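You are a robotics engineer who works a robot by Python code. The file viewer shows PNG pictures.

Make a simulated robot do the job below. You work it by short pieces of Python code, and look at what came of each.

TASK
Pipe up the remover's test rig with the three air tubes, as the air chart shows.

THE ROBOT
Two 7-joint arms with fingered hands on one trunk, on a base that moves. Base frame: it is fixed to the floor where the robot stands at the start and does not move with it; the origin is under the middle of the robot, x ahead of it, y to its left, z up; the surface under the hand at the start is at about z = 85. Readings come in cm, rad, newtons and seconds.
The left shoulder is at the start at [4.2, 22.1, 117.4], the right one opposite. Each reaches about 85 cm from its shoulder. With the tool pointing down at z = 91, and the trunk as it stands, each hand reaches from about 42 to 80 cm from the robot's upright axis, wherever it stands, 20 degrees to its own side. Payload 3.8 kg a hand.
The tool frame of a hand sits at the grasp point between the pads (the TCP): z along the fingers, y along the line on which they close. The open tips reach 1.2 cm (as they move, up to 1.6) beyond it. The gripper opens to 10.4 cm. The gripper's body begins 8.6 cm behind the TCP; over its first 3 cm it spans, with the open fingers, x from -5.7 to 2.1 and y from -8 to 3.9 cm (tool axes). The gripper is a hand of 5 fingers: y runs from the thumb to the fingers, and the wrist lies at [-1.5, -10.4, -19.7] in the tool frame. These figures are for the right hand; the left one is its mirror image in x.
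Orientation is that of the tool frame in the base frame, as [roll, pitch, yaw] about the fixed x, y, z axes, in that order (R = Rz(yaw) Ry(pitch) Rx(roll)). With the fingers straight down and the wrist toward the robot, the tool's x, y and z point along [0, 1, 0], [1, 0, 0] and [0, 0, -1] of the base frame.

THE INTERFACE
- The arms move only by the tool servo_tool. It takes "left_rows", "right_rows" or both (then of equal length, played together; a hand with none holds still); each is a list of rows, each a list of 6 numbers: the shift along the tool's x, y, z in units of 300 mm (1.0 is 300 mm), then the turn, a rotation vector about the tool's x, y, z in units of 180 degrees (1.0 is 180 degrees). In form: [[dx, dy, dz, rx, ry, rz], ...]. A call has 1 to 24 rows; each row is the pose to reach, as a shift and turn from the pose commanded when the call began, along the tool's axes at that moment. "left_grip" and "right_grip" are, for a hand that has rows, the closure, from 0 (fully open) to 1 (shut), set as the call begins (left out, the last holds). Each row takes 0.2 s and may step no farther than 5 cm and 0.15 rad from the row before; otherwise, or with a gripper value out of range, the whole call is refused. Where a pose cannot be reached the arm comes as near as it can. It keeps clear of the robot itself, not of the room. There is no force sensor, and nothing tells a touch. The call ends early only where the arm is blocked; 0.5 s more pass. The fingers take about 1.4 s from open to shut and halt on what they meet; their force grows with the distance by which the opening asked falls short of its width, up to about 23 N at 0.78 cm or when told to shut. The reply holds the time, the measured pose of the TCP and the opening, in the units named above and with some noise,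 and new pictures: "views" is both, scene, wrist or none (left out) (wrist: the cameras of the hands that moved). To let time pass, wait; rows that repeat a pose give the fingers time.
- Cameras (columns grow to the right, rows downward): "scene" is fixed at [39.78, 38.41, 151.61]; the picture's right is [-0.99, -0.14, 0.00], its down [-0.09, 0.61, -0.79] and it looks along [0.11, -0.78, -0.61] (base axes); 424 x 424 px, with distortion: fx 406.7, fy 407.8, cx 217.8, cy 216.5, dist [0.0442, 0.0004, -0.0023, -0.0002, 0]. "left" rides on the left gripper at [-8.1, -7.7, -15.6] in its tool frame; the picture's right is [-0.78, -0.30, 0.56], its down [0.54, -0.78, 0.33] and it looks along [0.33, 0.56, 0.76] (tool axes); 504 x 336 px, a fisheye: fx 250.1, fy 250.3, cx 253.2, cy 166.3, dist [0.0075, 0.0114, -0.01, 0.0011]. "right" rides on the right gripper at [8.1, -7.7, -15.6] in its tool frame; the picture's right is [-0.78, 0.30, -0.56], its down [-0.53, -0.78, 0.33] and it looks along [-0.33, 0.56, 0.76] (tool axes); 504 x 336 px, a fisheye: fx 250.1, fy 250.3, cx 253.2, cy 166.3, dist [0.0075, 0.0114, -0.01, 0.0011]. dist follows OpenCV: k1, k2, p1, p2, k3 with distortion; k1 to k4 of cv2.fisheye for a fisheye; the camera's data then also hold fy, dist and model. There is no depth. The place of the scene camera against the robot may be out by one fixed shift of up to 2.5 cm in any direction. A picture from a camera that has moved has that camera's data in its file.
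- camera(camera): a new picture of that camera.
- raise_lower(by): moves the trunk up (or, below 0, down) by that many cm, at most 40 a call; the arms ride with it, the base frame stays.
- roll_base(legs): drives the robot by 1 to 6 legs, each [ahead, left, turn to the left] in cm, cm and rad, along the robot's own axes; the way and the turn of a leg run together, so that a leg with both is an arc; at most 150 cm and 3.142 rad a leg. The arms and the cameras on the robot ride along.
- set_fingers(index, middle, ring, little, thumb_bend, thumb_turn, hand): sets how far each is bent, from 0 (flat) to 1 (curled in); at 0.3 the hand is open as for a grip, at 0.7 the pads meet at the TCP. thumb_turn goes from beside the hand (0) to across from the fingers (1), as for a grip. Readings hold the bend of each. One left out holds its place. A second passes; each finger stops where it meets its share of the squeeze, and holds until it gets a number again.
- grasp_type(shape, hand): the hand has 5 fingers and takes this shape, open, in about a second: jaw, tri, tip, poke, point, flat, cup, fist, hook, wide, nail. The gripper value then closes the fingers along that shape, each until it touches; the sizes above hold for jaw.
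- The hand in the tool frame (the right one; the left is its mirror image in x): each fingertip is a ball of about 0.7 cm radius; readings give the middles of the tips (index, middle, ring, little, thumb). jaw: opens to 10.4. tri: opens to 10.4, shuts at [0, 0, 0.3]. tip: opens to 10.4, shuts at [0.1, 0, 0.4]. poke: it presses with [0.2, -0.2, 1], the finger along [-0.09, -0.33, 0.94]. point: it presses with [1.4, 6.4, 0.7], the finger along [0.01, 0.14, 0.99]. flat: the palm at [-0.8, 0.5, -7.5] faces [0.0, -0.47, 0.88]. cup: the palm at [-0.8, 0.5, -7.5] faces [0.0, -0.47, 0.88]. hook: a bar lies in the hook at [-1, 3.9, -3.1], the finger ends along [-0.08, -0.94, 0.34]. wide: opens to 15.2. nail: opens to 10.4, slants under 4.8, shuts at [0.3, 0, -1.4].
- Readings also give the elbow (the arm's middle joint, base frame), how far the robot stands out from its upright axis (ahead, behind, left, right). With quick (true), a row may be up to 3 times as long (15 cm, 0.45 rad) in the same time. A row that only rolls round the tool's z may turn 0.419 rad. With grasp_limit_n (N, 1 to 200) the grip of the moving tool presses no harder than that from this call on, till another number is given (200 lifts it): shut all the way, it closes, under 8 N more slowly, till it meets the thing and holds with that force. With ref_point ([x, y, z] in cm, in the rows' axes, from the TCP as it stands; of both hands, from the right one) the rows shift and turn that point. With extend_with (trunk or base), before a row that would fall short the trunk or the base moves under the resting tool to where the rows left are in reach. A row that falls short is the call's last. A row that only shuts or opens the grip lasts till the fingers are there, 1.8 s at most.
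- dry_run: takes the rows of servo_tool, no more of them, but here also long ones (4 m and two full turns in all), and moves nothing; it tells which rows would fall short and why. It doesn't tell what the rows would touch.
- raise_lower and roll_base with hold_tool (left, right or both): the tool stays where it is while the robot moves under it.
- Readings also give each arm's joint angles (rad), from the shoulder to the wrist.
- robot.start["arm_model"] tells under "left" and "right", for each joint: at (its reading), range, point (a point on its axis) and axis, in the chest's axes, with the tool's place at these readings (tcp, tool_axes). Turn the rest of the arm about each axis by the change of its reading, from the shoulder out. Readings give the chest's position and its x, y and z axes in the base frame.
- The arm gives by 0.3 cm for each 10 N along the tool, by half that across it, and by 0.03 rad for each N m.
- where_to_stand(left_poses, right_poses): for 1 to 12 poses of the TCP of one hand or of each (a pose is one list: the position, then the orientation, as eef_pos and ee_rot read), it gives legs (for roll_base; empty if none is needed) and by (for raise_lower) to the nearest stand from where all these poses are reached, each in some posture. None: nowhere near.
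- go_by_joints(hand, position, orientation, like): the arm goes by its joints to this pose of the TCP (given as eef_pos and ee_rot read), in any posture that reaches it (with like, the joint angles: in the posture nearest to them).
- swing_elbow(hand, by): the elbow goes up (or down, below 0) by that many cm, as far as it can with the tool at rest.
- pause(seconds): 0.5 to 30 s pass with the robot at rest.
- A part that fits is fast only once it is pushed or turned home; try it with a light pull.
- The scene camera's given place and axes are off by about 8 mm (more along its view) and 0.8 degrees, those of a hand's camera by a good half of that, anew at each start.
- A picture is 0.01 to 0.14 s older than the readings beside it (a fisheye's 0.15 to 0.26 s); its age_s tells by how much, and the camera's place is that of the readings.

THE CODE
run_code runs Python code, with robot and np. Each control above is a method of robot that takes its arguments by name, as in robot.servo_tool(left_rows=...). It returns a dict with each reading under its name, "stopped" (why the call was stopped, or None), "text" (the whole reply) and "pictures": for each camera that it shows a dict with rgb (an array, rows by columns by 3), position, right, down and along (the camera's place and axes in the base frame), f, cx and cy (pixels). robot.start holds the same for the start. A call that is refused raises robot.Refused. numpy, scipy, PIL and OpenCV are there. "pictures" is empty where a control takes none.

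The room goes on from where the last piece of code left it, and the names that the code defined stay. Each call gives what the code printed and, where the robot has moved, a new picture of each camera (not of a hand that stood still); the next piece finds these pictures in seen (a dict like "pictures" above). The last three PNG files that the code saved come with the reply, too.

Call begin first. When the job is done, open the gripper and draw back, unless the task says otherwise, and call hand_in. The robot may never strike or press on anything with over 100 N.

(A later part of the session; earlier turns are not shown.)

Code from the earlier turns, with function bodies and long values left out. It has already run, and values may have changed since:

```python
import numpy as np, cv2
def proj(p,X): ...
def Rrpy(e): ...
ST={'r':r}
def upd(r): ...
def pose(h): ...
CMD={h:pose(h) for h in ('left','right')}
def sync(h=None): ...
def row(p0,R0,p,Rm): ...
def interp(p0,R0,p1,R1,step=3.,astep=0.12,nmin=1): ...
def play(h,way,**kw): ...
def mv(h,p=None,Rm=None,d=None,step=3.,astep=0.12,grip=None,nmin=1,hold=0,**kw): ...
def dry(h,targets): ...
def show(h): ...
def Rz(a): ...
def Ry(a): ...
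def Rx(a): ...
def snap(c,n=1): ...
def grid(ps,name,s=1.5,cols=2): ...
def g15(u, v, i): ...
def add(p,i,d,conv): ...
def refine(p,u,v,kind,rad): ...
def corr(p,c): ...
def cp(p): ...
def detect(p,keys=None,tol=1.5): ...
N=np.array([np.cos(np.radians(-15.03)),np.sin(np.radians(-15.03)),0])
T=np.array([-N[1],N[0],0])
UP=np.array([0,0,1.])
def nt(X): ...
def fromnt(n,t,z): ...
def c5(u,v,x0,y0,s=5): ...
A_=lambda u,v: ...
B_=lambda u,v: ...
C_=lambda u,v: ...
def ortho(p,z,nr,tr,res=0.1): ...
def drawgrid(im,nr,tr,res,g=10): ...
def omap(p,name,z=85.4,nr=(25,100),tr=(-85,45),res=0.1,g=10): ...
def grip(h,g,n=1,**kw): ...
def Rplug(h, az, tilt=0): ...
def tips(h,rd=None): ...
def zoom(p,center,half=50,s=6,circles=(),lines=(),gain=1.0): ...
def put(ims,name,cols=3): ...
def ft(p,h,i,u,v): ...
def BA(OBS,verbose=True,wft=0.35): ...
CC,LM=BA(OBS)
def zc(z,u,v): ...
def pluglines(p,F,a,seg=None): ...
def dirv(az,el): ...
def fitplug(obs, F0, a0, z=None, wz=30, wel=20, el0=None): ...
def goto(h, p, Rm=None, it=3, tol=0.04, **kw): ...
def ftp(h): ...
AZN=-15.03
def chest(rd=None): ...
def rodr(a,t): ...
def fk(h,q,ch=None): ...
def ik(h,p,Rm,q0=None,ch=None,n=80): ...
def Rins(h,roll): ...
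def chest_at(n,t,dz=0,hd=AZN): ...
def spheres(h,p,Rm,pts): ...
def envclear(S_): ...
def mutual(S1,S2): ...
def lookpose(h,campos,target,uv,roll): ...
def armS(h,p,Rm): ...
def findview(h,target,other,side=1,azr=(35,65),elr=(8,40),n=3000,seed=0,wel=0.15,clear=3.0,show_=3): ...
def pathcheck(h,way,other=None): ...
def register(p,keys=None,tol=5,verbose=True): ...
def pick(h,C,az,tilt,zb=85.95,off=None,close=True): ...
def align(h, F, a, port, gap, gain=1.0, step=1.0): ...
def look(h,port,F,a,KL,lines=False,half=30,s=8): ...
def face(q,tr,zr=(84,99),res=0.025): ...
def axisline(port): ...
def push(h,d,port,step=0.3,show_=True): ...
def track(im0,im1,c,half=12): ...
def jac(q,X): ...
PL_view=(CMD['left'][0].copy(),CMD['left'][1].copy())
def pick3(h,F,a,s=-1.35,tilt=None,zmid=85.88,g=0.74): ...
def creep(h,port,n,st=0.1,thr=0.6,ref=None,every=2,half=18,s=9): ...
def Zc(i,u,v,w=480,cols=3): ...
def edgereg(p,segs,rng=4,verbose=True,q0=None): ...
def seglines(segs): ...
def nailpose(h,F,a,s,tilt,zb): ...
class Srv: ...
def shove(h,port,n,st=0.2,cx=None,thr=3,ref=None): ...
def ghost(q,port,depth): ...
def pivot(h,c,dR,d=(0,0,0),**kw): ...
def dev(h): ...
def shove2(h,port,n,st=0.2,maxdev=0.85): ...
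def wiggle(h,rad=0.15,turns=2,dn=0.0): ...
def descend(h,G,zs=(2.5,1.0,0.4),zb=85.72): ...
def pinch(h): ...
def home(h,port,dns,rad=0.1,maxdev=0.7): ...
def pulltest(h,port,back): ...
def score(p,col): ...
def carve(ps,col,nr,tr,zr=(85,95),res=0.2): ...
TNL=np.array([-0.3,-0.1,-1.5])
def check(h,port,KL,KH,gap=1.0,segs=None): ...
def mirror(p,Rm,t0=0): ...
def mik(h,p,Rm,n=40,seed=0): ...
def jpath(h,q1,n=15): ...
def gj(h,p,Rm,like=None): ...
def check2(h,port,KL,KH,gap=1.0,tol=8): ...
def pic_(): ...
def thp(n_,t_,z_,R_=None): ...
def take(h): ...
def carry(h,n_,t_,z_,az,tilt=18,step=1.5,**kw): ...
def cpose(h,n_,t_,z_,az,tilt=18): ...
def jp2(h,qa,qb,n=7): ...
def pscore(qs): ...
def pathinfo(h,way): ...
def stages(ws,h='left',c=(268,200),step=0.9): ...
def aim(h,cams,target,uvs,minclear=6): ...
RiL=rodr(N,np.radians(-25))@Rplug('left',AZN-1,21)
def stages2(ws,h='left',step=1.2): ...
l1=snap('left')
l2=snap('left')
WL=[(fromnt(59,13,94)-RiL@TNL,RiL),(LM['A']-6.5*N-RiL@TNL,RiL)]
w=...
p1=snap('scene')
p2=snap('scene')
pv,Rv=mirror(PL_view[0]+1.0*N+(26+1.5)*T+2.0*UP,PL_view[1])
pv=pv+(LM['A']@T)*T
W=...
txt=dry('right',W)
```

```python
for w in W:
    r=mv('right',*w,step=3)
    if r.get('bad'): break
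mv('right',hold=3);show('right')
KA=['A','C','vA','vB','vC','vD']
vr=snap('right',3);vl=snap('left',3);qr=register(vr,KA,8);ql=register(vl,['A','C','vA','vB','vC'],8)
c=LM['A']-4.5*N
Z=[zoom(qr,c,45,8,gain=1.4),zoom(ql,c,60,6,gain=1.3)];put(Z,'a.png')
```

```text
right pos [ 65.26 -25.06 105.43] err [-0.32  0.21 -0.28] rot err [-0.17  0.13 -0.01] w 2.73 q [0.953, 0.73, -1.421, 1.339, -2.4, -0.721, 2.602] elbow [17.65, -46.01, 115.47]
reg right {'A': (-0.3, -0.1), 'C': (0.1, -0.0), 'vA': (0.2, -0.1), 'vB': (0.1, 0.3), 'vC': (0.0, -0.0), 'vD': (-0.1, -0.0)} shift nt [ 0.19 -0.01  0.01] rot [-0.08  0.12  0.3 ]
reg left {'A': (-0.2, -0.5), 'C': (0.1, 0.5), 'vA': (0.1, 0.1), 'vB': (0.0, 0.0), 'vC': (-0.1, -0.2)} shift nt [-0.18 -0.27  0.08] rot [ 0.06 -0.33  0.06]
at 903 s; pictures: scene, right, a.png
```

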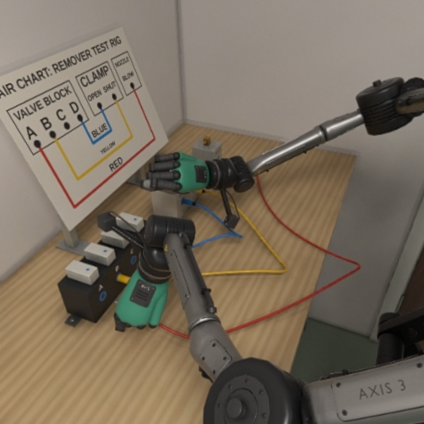

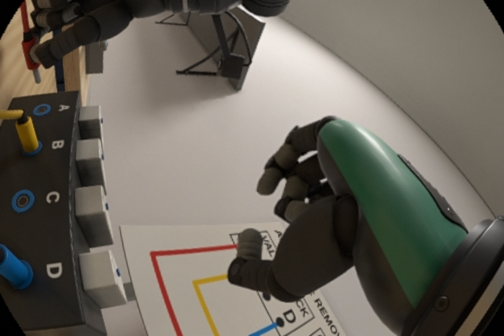

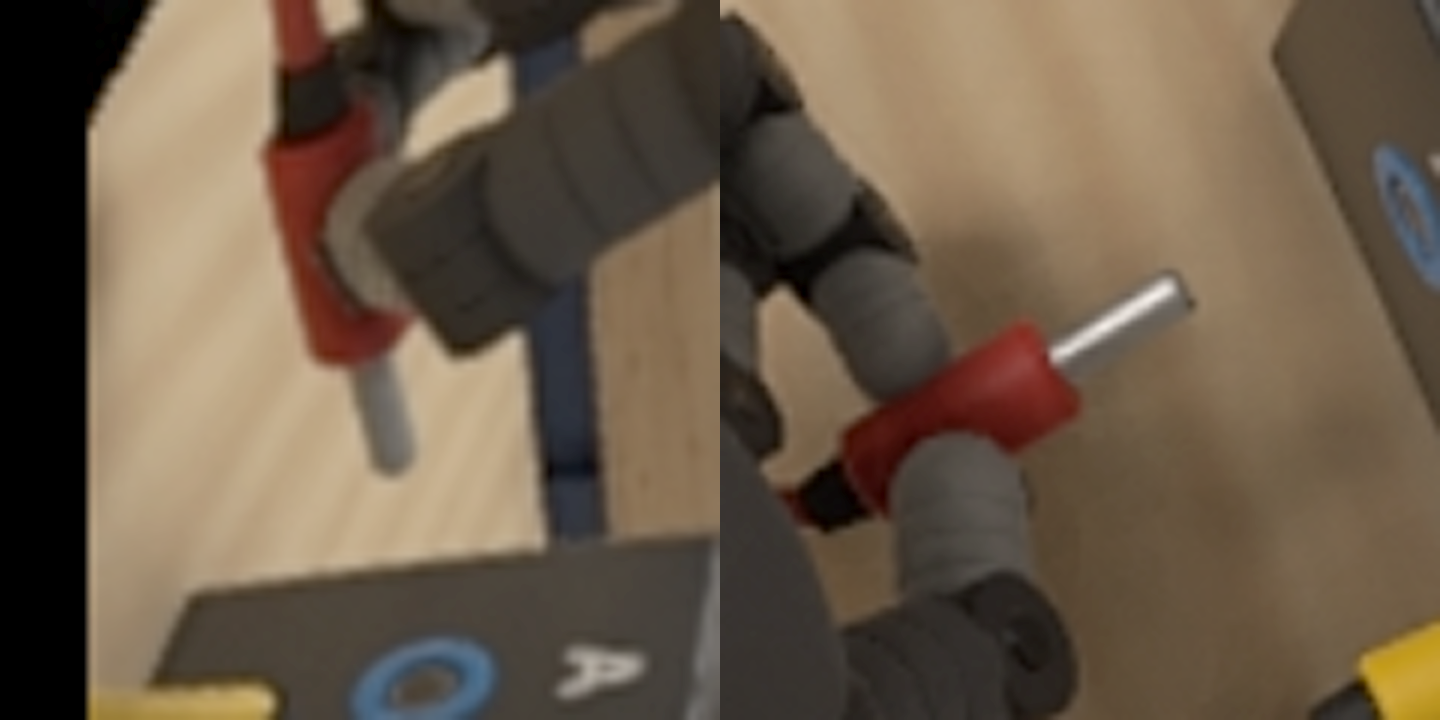

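```python
obs=[(qr,1.8,*zc(Z[0],392,462)),(qr,-2.75,*zc(Z[0],318,128)),(qr,0,*zc(Z[0],365,335)),(ql,1.8,*zc(Z[1],1184-720,288)),(ql,0,*zc(Z[1],1058-720,364)),(ql,-2.75,*zc(Z[1],864-720,478))]
F,a=fitplug(obs,LM['A']-5*N,N)
Z2=[zoom(qr,c,45,8,gain=1.4,lines=pluglines(qr,F,a)),zoom(ql,c,60,6,gain=1.3,lines=pluglines(ql,F,a))];put(Z2,'b.png')
print(nt(F+1.8*a-LM['A']),np.degrees(nt(a)));print([(x-F)@a for x in tips('left')[[0,4]]])
```

```text
F [65.42 -9.05 89.57] nt [65.53  8.22 89.57] az,el [-7.44  3.18] res [ 0.23  0.16  0.05 -0.81 -0.34  0.13  0.2  -0.27 -0.06  0.06  0.32  0.14]
[-2.97  0.36  0.04] [56.71  7.55  3.18]
[np.float64(-1.4582063809951433), np.float64(-1.7328985737834266)]
at 903 s; pictures: b.png
```

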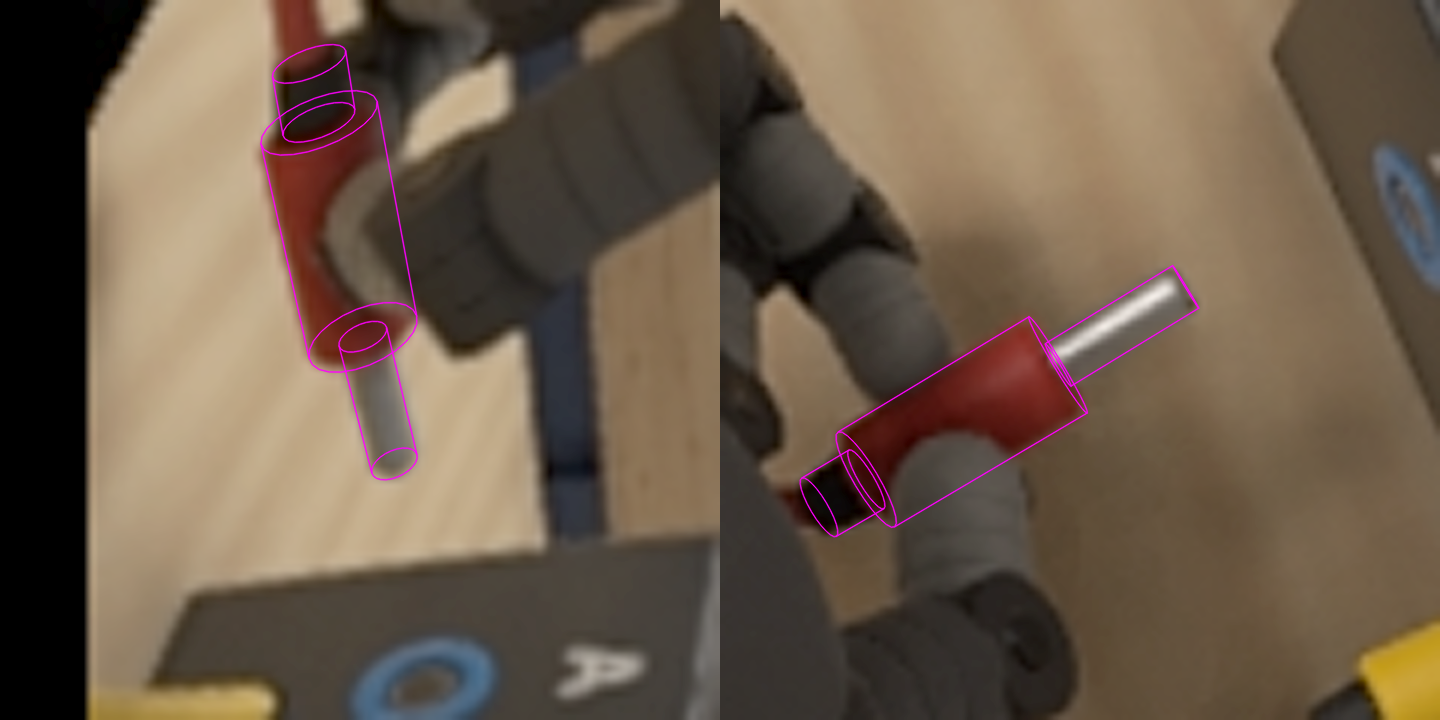

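```python
F,a=align('left',F,a,LM['A'],1.0);mv('left',hold=2)
qo,qh,Z=check2('left',LM['A'],['C','vA','vB','vC','vD'],['vA','vB','vC'],1.0);ftp('left');dev('left')
```

```text
tip off (n,t,z) [-2.97  0.36  0.04] dir [7.55 3.18]
expected tip off [-0.99 -0.05 -0.2 ]
reg right {'C': (-0.0, -0.0), 'vA': (0.1, -0.1), 'vB': (-0.0, 0.1), 'vC': (0.1, 0.2), 'vD': (-0.1, -0.1)} shift nt [ 0.18 -0.02 -0.01] rot [-0.1   0.2   0.26]
reg left {'vA': (-0.0, -0.0), 'vB': (0.1, 0.0), 'vC': (-0.1, -0.0)} shift nt [-0.08 -0.13  0.  ] rot [ 0.04 -0.03  0.06]
w 0.53 tips [-0.32  0.97 -1.3   0.86 -0.16 -5.88 -0.51 -1.33 -1.47] bend [0.75, 1.0, 1.0, 1.0, 0.5, 1.0]
dev pos [-0.08  0.13 -0.11] rot(n,t,z) deg [ 0.01 -0.08  0.23]
at 905 s; pictures: scene, left, a.png
```

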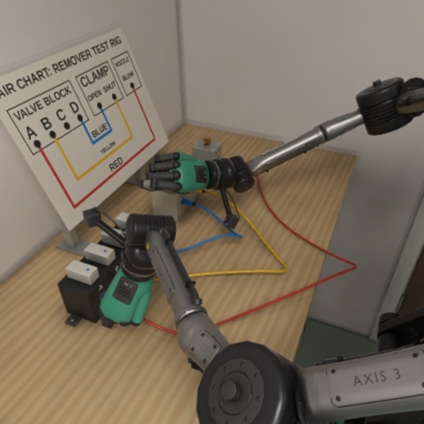

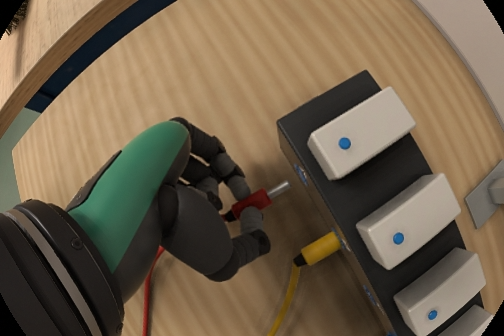

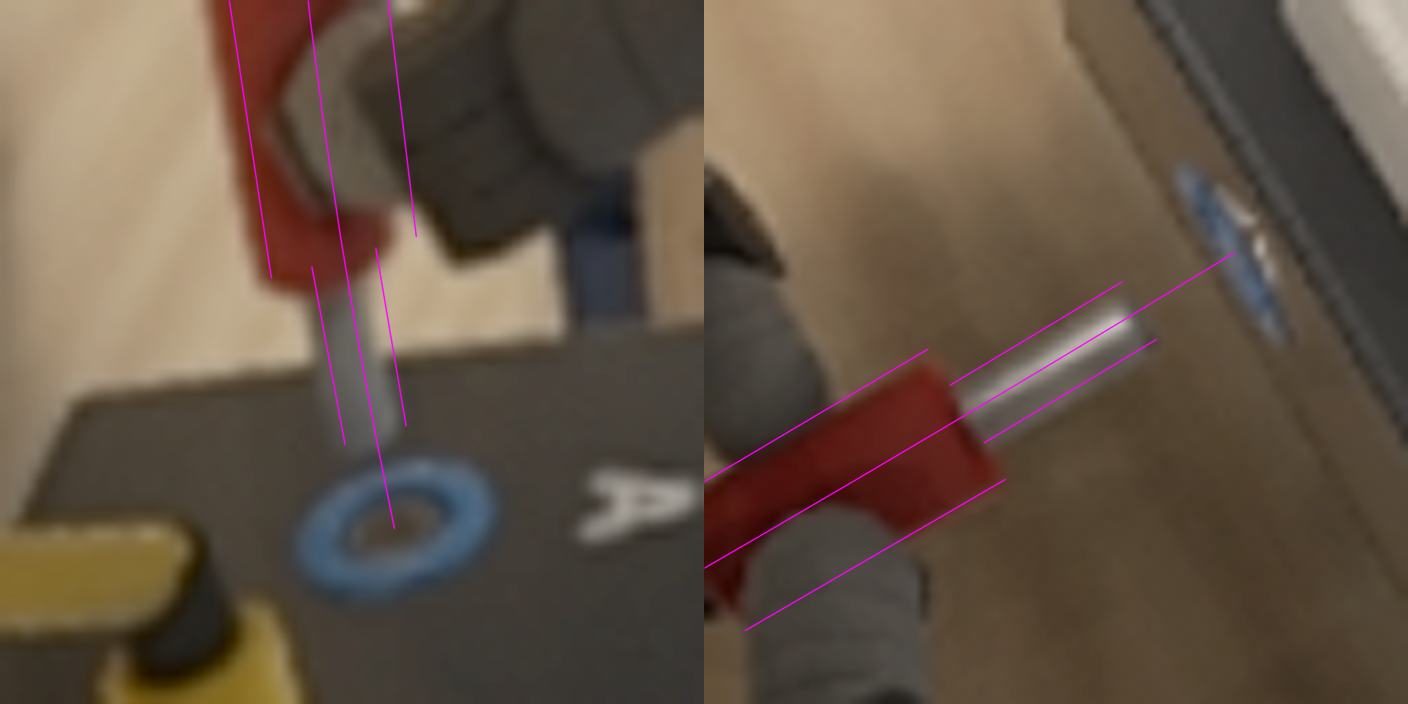

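```python
pivot('left',LM['A']-1*N,rodr(T,np.radians(1.0)),d=0.07*UP+0.07*T+0.65*N,step=0.3,hold=3)
qo,qh,Z=check2('left',LM['A'],['C','vA','vB','vC','vD'],['vA','vB','vC'],0.35);ftp('left');dev('left')
```

```text
reg right {'C': (-0.0, -0.0), 'vA': (0.2, -0.2), 'vB': (-0.1, 0.2), 'vC': (0.0, 0.2), 'vD': (-0.0, -0.1)} shift nt [ 0.22 -0.01 -0.01] rot [-0.1   0.18  0.35]
reg left {'vA': (-0.0, -0.0), 'vB': (0.1, 0.0), 'vC': (-0.1, -0.0)} shift nt [-0.13 -0.12  0.  ] rot [ 0.04 -0.04  0.02]
w 0.53 tips [-0.32  0.97 -1.3   0.86 -0.16 -5.88 -0.36 -1.26 -1.57] bend [0.75, 1.0, 1.0, 1.0, 0.5, 1.0]
dev pos [-0.07  0.04  0.03] rot(n,t,z) deg [0.11 0.07 0.32]
at 906 s; pictures: scene, left, a.png
```

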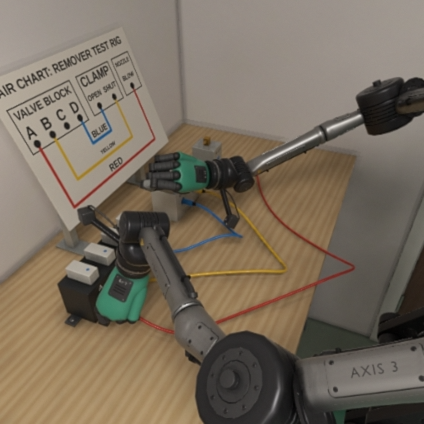

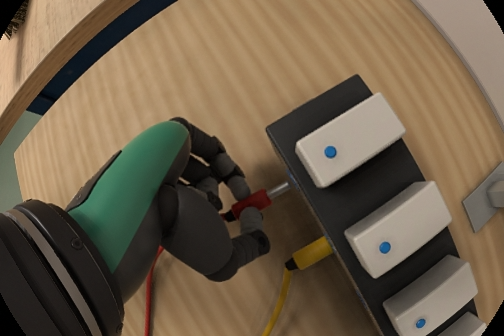

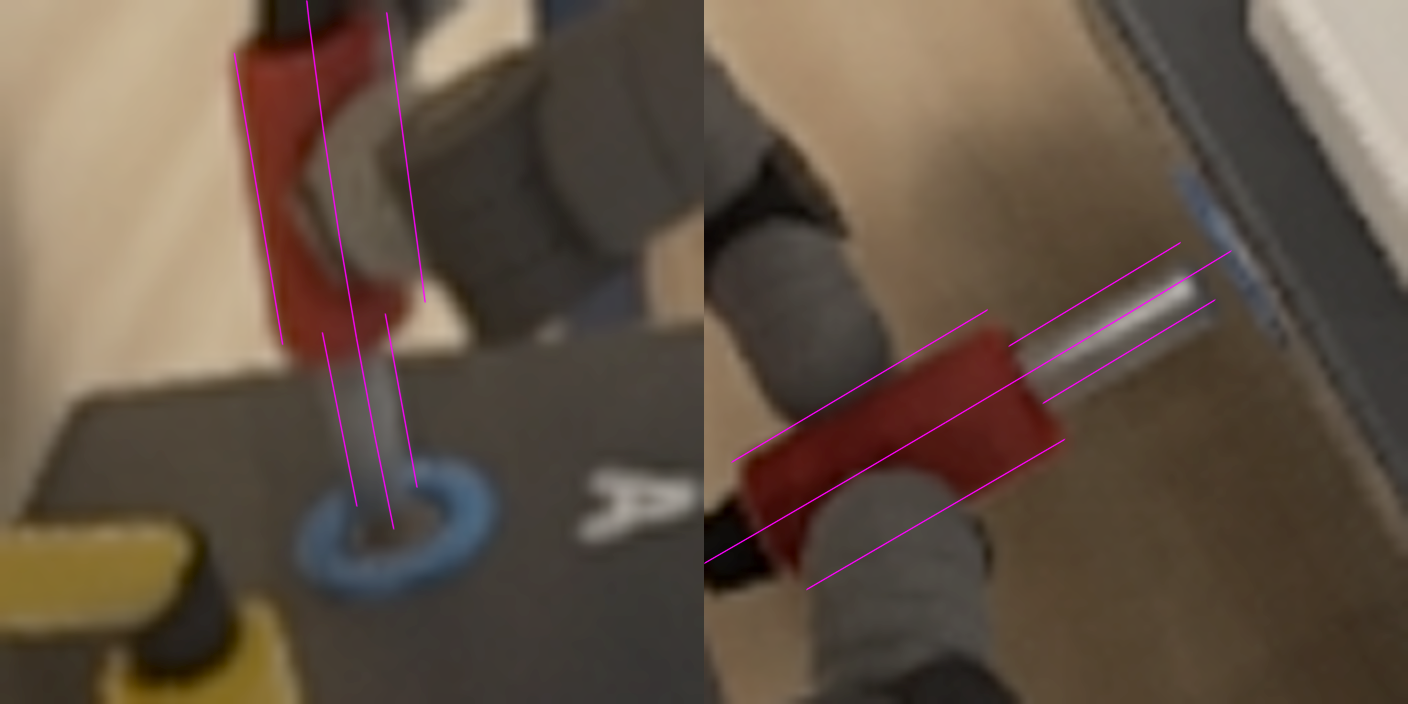

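```python
mv('left',d=0.05*UP+0.13*T+0.05*N,hold=3)
qo,qh,Z=check2('left',LM['A'],['C','vA','vB','vC','vD'],['vA','vB','vC'],0.3);ftp('left');dev('left')
```

```text
reg right {'C': (-0.0, -0.0), 'vA': (0.1, -0.2), 'vB': (0.0, 0.2), 'vC': (0.0, 0.1), 'vD': (-0.1, -0.1)} shift nt [ 0.2  -0.01 -0.01] rot [-0.09  0.18  0.3 ]
reg left {'vA': (-0.0, -0.0), 'vB': (0.0, 0.0)} shift nt [-0.17 -0.1   0.07] rot [-0.03 -0.01  0.02]
w 0.48 tips [-0.42  0.84 -1.31  0.86 -0.16 -5.88 -0.25 -1.31 -1.5 ] bend [0.75, 1.0, 1.0, 1.0, 0.5, 1.0]
dev pos [ 0.03  0.07 -0.11] rot(n,t,z) deg [0.11 0.13 0.26]
at 907 s; pictures: scene, a.png
```

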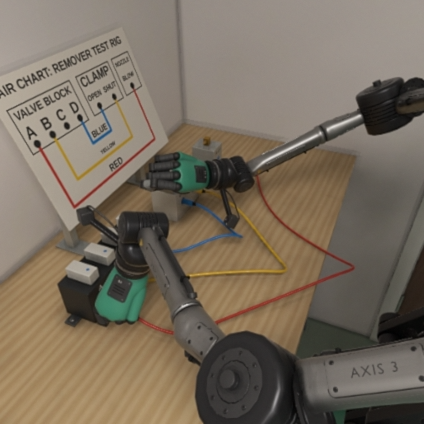

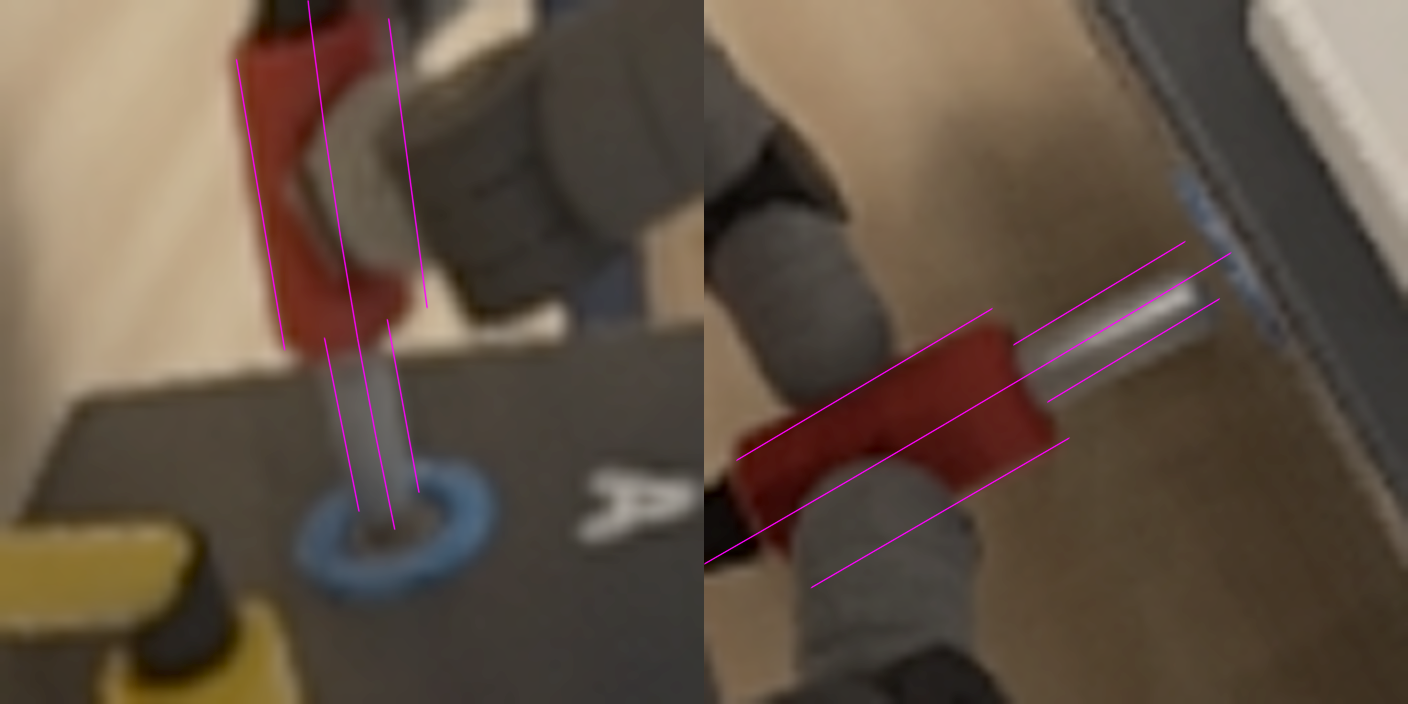

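```python
ims=[];b0=snap('left',1)
for i in range(5):
    upd(robot.pause(seconds=0.8));p=snap('left',1);print(track(b0['rgb'],p['rgb'],(281,188),7).round(2),track(b0['rgb'],p['rgb'],(234,210),7).round(2),np.array(ST['r']['left_fingertips'])[[0,4]].ravel(),ST['r']['time'])
    ims.append(zoom(p,(265,195),40,4,gain=1.4))
put(ims,'a.png',5)
```

```text
[-0.   -0.01] [0.02 0.02] [-0.42  0.84 -1.31 -0.25 -1.31 -1.5 ] 908.1
[ 0.02 -0.02] [0.   0.02] [-0.42  0.84 -1.31 -0.25 -1.31 -1.5 ] 908.9
[ 0.03 -0.02] [-0.    0.02] [-0.42  0.84 -1.31 -0.25 -1.31 -1.5 ] 909.7
[ 0.02 -0.01] [0.01 0.  ] [-0.42  0.84 -1.31 -0.25 -1.31 -1.5 ] 910.5
[-0. -0.] [-0.    0.06] [-0.42  0.84 -1.31 -0.25 -1.31 -1.5 ] 911.3
at 911 s; pictures: scene, a.png
```

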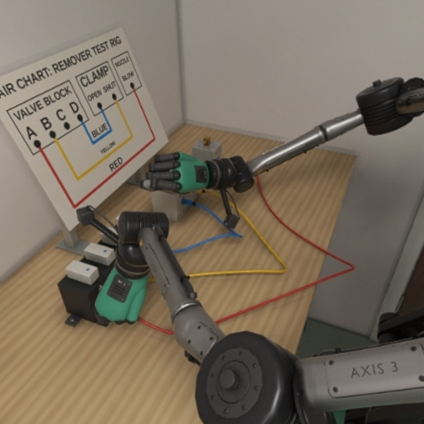

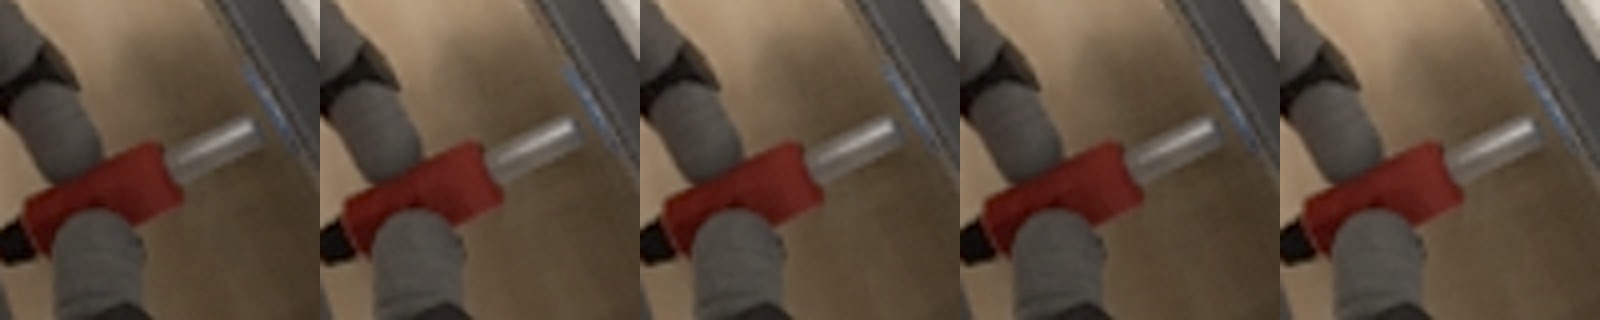

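```python
pivot('left',LM['A']-(0.35+1.8+1.7)*N,Rz(3.0),astep=0.02,hold=3)
qo,qh,Z=check2('left',LM['A'],['C','vA','vB','vC','vD'],['vA','vB','vC'],0.3);ftp('left');dev('left')
```

```text
reg right {'C': (-0.0, -0.0), 'vA': (0.2, -0.2), 'vB': (-0.0, 0.2), 'vC': (-0.0, 0.1), 'vD': (-0.0, -0.1)} shift nt [ 0.19 -0.03 -0.03] rot [-0.09  0.24  0.29]
reg left {'vA': (0.0, -0.0), 'vB': (-0.0, 0.0)} shift nt [-0.16 -0.09 -0.  ] rot [-0.01 -0.01  0.06]
w 0.48 tips [-0.42  0.84 -1.31  0.86 -0.16 -5.88 -0.25 -1.31 -1.5 ] bend [0.75, 1.0, 1.0, 1.0, 0.5, 1.0]
dev pos [-0.11 -0.01 -0.29] rot(n,t,z) deg [-0.    0.07 -0.24]
at 913 s; pictures: scene, a.png
```

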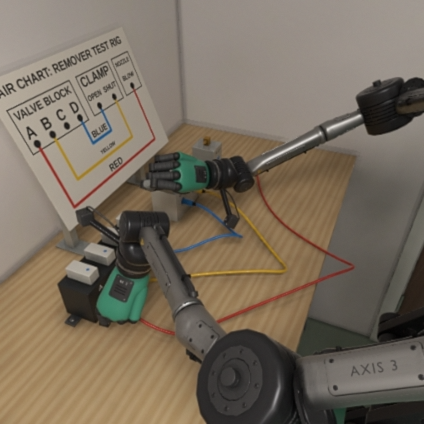

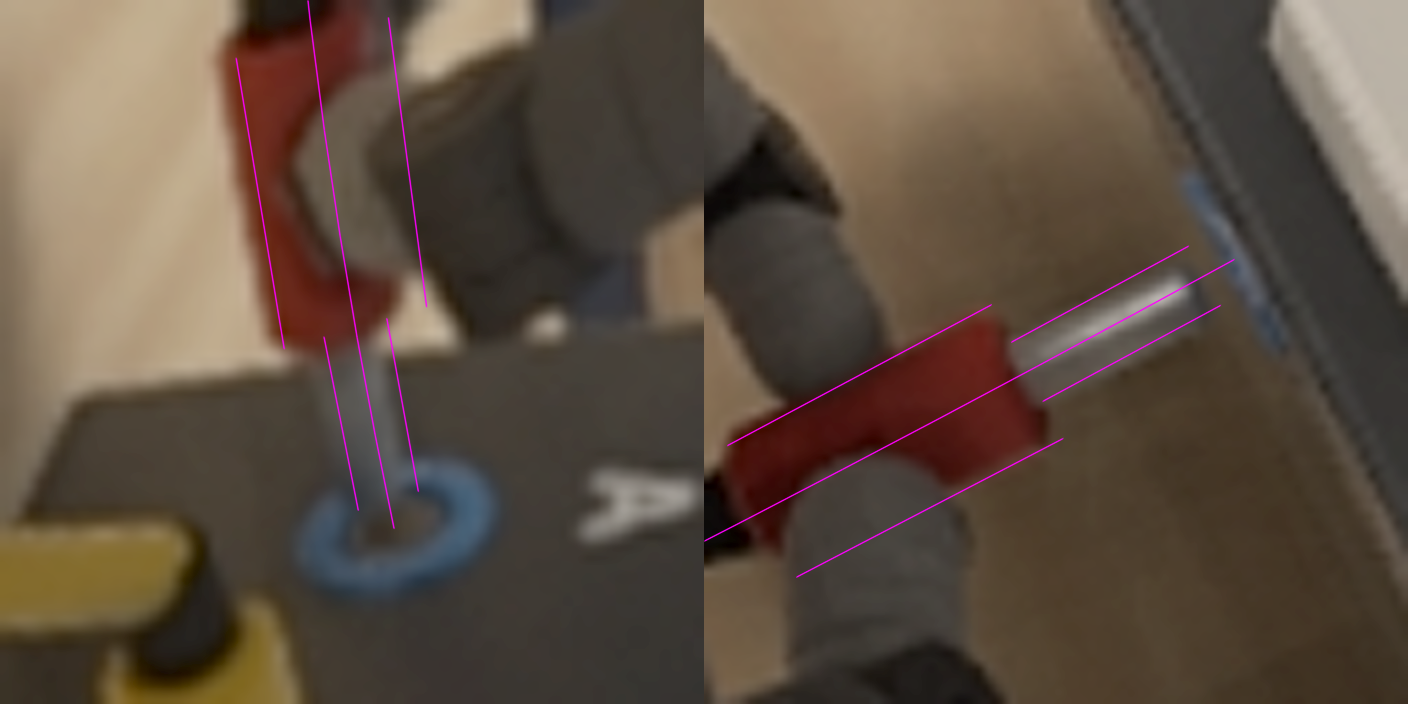

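```python
mv('left',d=0.08*UP+0.07*T+0.12*N,hold=3)
qo,qh,Z=check2('left',LM['A'],['C','vA','vB','vC','vD'],['vA','vB','vC'],0.25);ftp('left');dev('left')
```

```text
reg right {'C': (-0.0, -0.1), 'vA': (0.1, -0.2), 'vB': (-0.0, 0.3), 'vC': (0.0, 0.1), 'vD': (-0.1, -0.0)} shift nt [ 0.21 -0.03  0.  ] rot [-0.12  0.15  0.36]
reg left {'vA': (0.1, -0.0), 'vB': (-0.1, 0.0)} shift nt [-0.21 -0.27  0.04] rot [ 0.02 -0.    0.27]
w 0.48 tips [-0.42  0.84 -1.31  0.86 -0.16 -5.88 -0.25 -1.31 -1.5 ] bend [0.75, 1.0, 1.0, 1.0, 0.5, 1.0]
dev pos [-0.03  0.12 -0.25] rot(n,t,z) deg [-0.12  0.12  0.13]
at 914 s; pictures: scene, a.png
```

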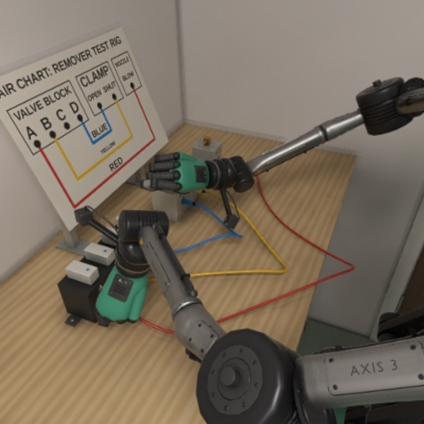

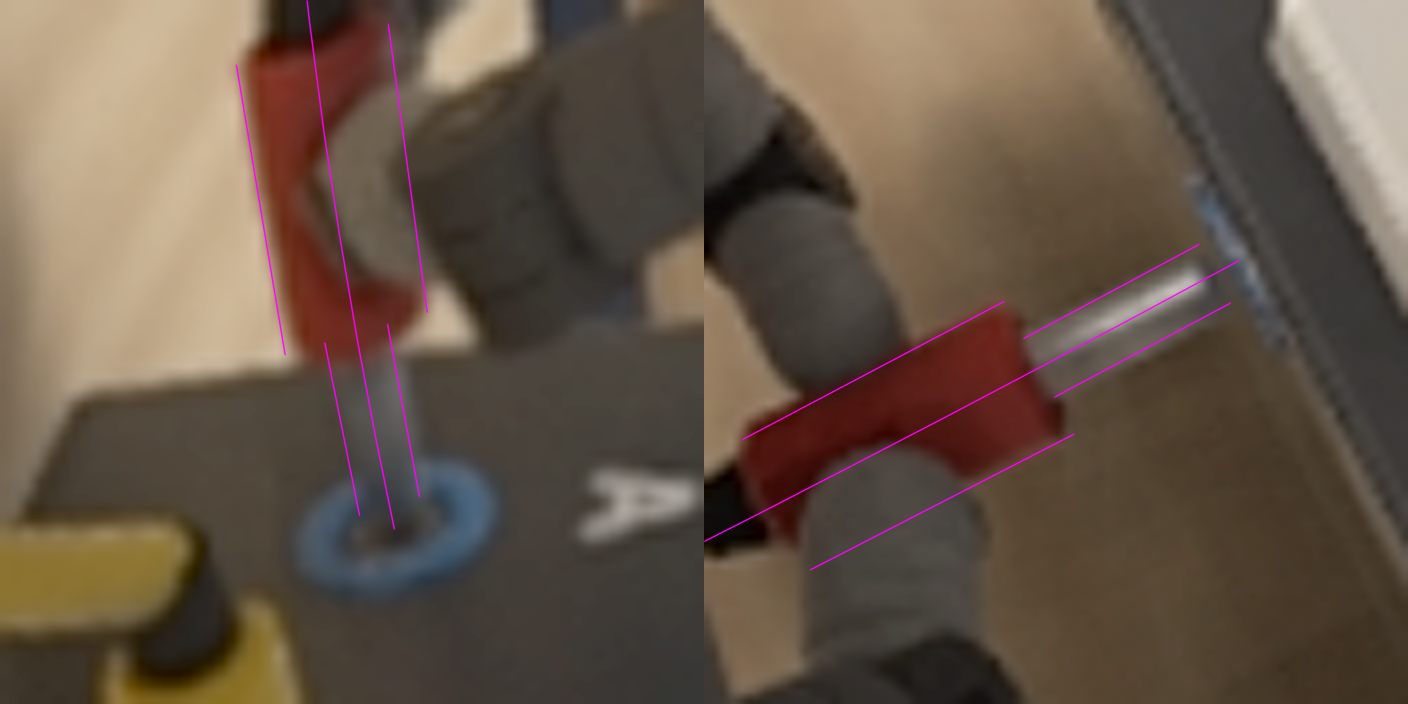

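```python
mv('left',d=-0.05*UP+0.02*T,hold=1)
shove2('left',LM['A'],4,maxdev=0.3)
```

```text
0.20 err [-0.08  0.2  -0.02] w 0.48 [-0.42  0.84 -1.31 -0.25 -1.31 -1.5 ]
0.40 err [-0.28  0.01 -0.06] w 0.48 [-0.42  0.84 -1.31 -0.25 -1.31 -1.5 ]
0.60 err [-0.12  0.08 -0.01] w 0.47 [-0.42  0.84 -1.31 -0.18 -1.3  -1.44]
0.80 err [-0.05  0.14 -0.18] w 0.49 [-0.42  0.84 -1.31 -0.09 -1.3  -1.47]
at 916 s; pictures: scene, left, a.png
```

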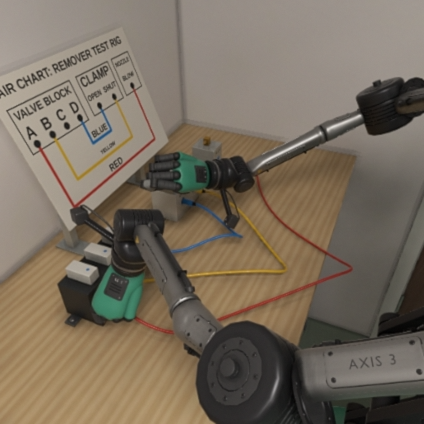

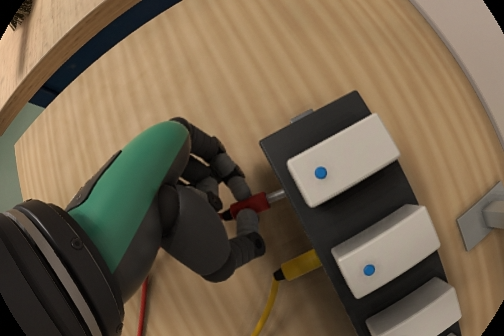

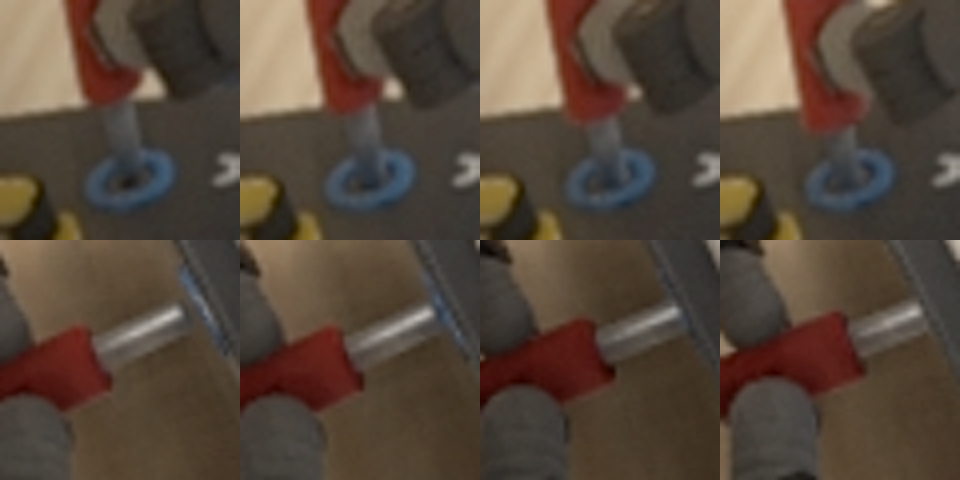

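```python
home('left',LM['A'],[0.35,0.35,0.35,0.3],rad=0.15,maxdev=0.45)
```

```text
0.35 err [-0.29  0.14 -0.05] w 0.44 [-0.39  0.76 -1.29 -0.09 -1.3  -1.47]
0.35 err [-0.12  0.02 -0.05] w 0.47 [-0.39  0.76 -1.29 -0.21 -1.4  -1.51]
0.35 err [-0.28 -0.01 -0.  ] w 0.47 [-0.41  0.81 -1.37 -0.21 -1.4  -1.51]
0.3 err [-0.59  0.03 -0.07] w 0.51 [-0.41  0.81 -1.37 -0.21 -1.4  -1.51]
at 925 s; pictures: scene, left, a.png
```

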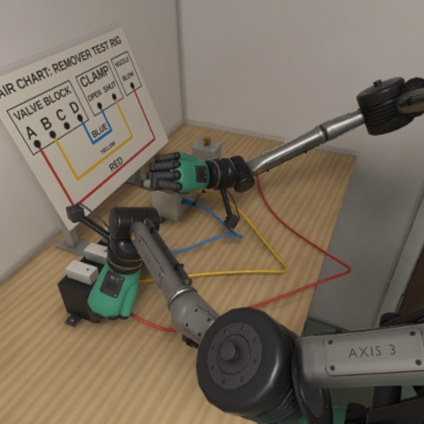

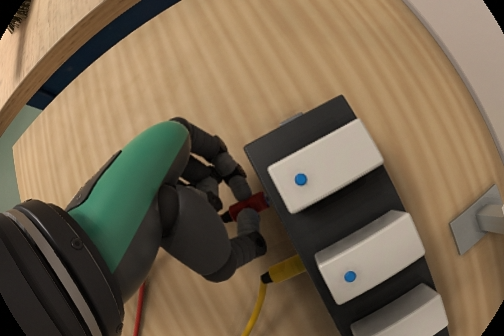

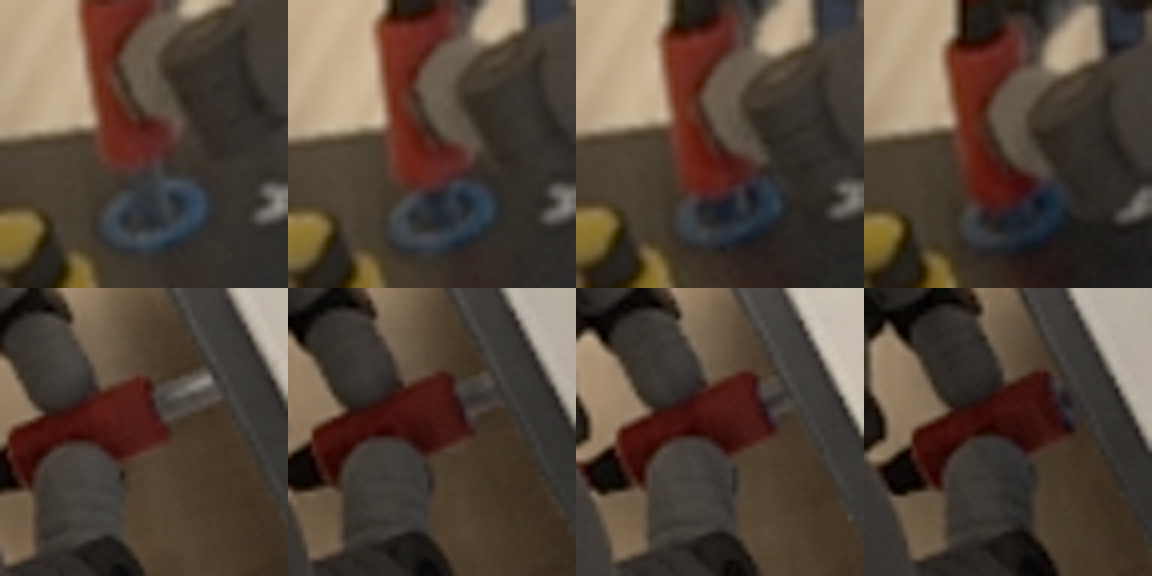

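```python
home('left',LM['A'],[0.08,0.1,0.1,0.1,0.12,0.12],rad=0.16,maxdev=0.75)
def seat(o,port,keys,name='b.png'):
    qo=register(snap(o,3),keys,8);put([zoom(qo,port-1.8*N,32,11,lines=ghost(qo,port,1.8),gain=1.6),zoom(qo,port-1.8*N,32,11,gain=1.6)],name);return qo
qo=seat('right',LM['A'],['C','vB','vC','vD'])
```

```text
0.08 err [-0.48  0.01 -0.09] w 0.49 [-0.4   0.85 -1.29 -0.21 -1.4  -1.51]
0.1 err [-0.54  0.02 -0.09] w 0.4 [-0.4   0.85 -1.29 -0.21 -1.4  -1.51]
0.1 err [-0.52  0.01  0.07] w 0.4 [-0.4   0.85 -1.29 -0.21 -1.4  -1.51]
0.1 err [-0.53  0.04 -0.07] w 0.4 [-0.4   0.85 -1.29 -0.21 -1.4  -1.51]
0.12 err [-0.46 -0.05 -0.  ] w 0.4 [-0.4   0.85 -1.29 -0.27 -1.28 -1.48]
0.12 err [-0.5  -0.09 -0.09] w 0.41 [-0.4   0.85 -1.29 -0.27 -1.28 -1.48]
reg right {'C': (0.1, -0.1), 'vB': (-0.1, 0.1), 'vC': (0.1, -0.2), 'vD': (-0.0, 0.2)} shift nt [ 0.02 -0.01 -0.09] rot [-0.16  0.01  0.15]
at 938 s; pictures: scene, left, a.png, b.png
```

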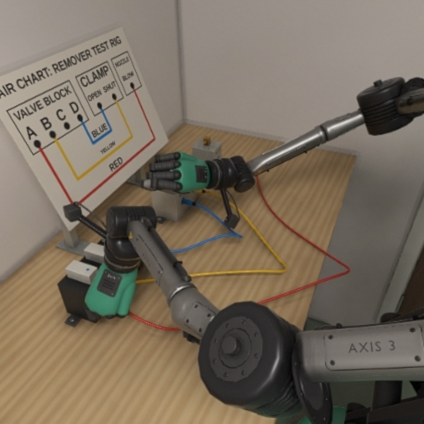

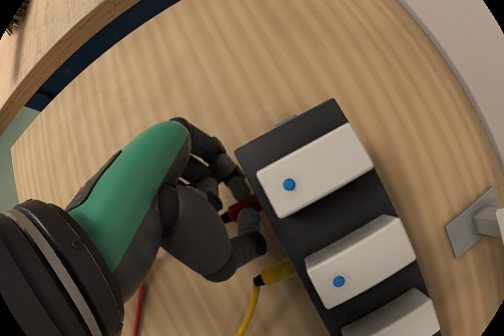

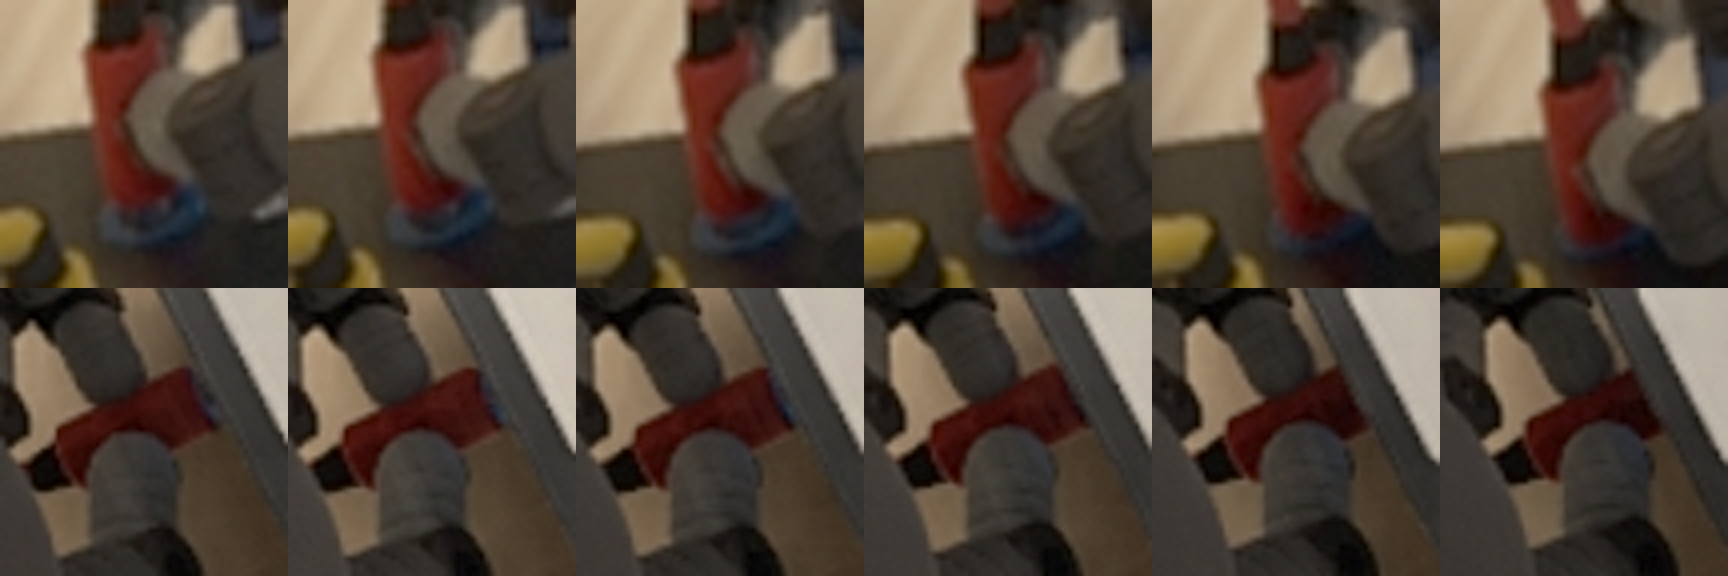

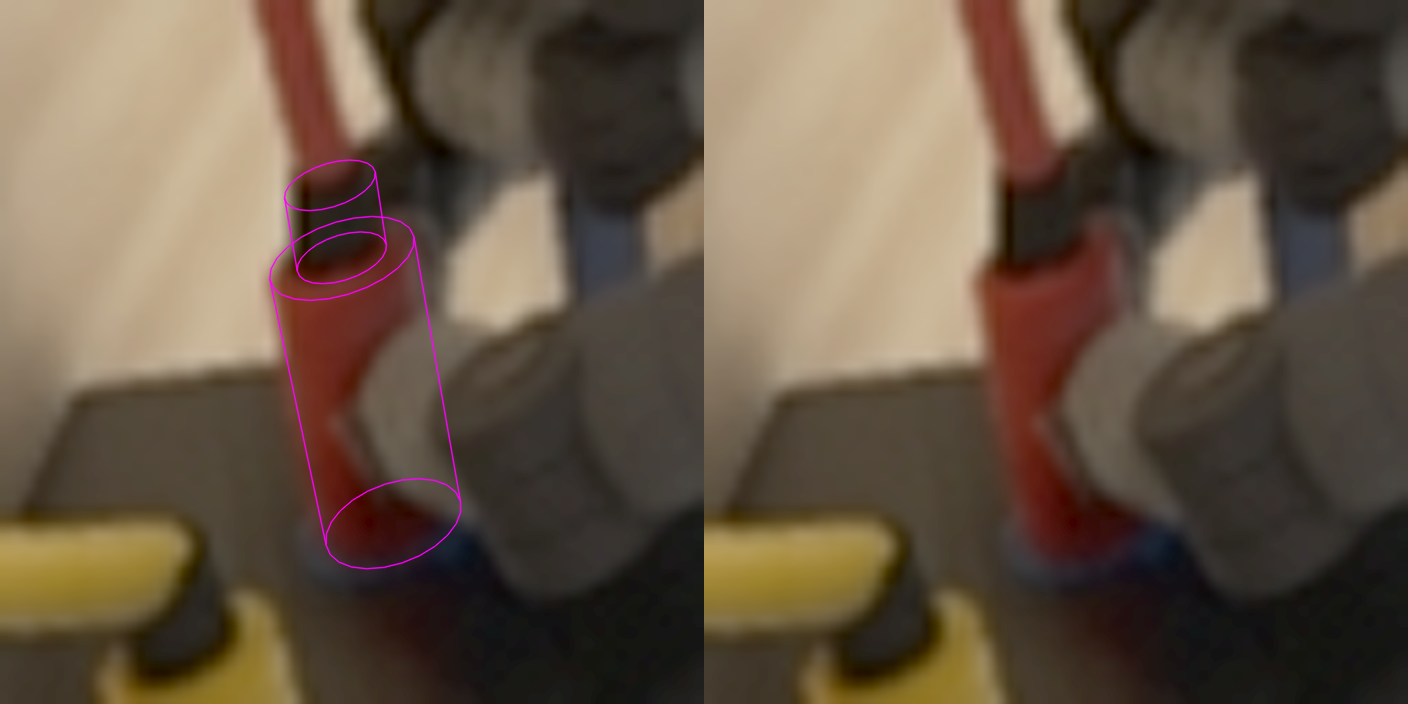

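```python
def finish(h,port,qo):
    o='left' if h=='right' else 'right'
    wiggle(h,0.16,1,0.15);e=nt(pose(h)[0]-CMD[h][0]);print('push',e)
    base_=snap(o,3);c0=proj(qo,port-2.9*N);ims=[]
    def pic_(tag):
        p=snap(o,3)
        try: sh=track(base_['rgb'],p['rgb'],c0,6).round(2)
        except Exception as ex: sh=None
        print(tag,'dev',nt(pose(h)[0]-CMD[h][0]),'w',ST['r'][h+'_grip_width'],'rear px',sh);ims.append(zoom(p,port-1.8*N,26,7,gain=1.7)[0])
    pic_('pushed')
    mv(h,d=e[0]*N,step=0.3,hold=1);pic_('neutral')
    for d_ in (0.3,0.2):
        mv(h,d=-d_*N,hold=1);wiggle(h,0.08,1);pic_('pull')
    mv(h,d=0.5*N,step=0.3,hold=1);wiggle(h,0.12,1,0.45);pic_('reseat')
    mv(h,d=-0.4*N,step=0.3,hold=1);grip(h,0.76,2);pic_('open');put(ims,'f%d.png'%int(ST['r']['time']),6)
finish('left',LM['A'],qo)
```

```text
push [-0.6  -0.1  -0.08]
pushed dev [-0.6  -0.1  -0.08] w 0.4 rear px [-0.    0.02]
neutral dev [-0.09 -0.09 -0.07] w 0.44 rear px [ 0.81 -1.43]
pull dev [-0.02 -0.07  0.01] w 0.36 rear px [ 1.56 -2.28]
pull dev [ 0.19 -0.12 -0.07] w 0.32 rear px [ 1.81 -2.95]
reseat dev [-0.48  0.02  0.02] w 0.35 rear px [ 0.11 -0.7 ]
open dev [-0.01 -0.02 -0.06] w 2.55 rear px [ 0.96 -1.88]
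at 951 s; pictures: scene, left
```

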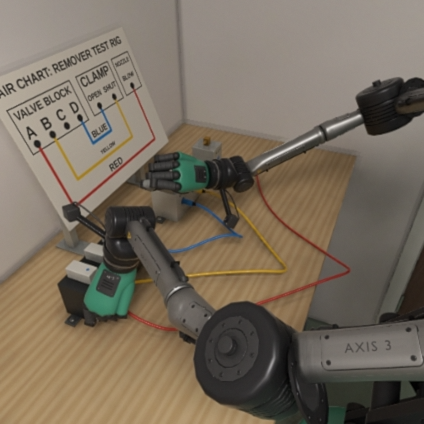

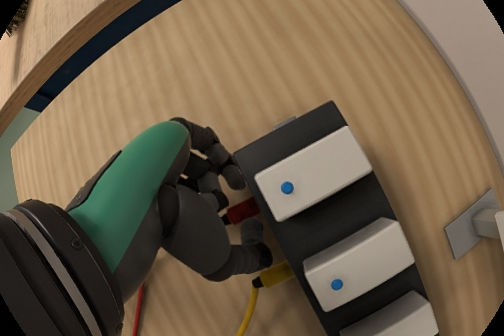

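```python
mv('left',d=-1.5*N+5*(rodr(N,np.radians(-25))@UP),step=1,hold=2)
qo=register(snap('right',3),['C','vA','vB','vC','vD'],8);mv('left',d=-2*N+2*T+1*UP,hold=3);ql=register(snap('left',3),['C','vA','vB','vC'],8)
gl=lambda q,ks:sum([ghost(q,LM[k],1.8) for k in ks],[])
put([zoom(qo,LM['A']-1.8*N-2*T,45,8,lines=gl(qo,'AB'),gain=1.6),zoom(ql,LM['A']-1.8*N-2.7*T,60,6,lines=gl(ql,'AB'),gain=1.6)],'b.png')
put([zoom(qo,LM['A']-1.8*N-2*T,45,8,gain=1.6),zoom(ql,LM['A']-1.8*N-2.7*T,60,6,gain=1.6)],'a.png')
```

```text
reg right {'C': (0.0, -0.1), 'vA': (-0.1, 0.0), 'vB': (0.0, -0.0), 'vC': (0.1, 0.1), 'vD': (-0.1, 0.0)} shift nt [0.1  0.02 0.1 ] rot [-0.25  0.07  0.22]
reg left {'vA': (-0.0, 0.0), 'vB': (0.0, 0.0)} shift nt [-0.33  0.05 -0.01] rot [-0.03 -0.06  0.02]
at 954 s; pictures: scene, left, b.png, a.png
```

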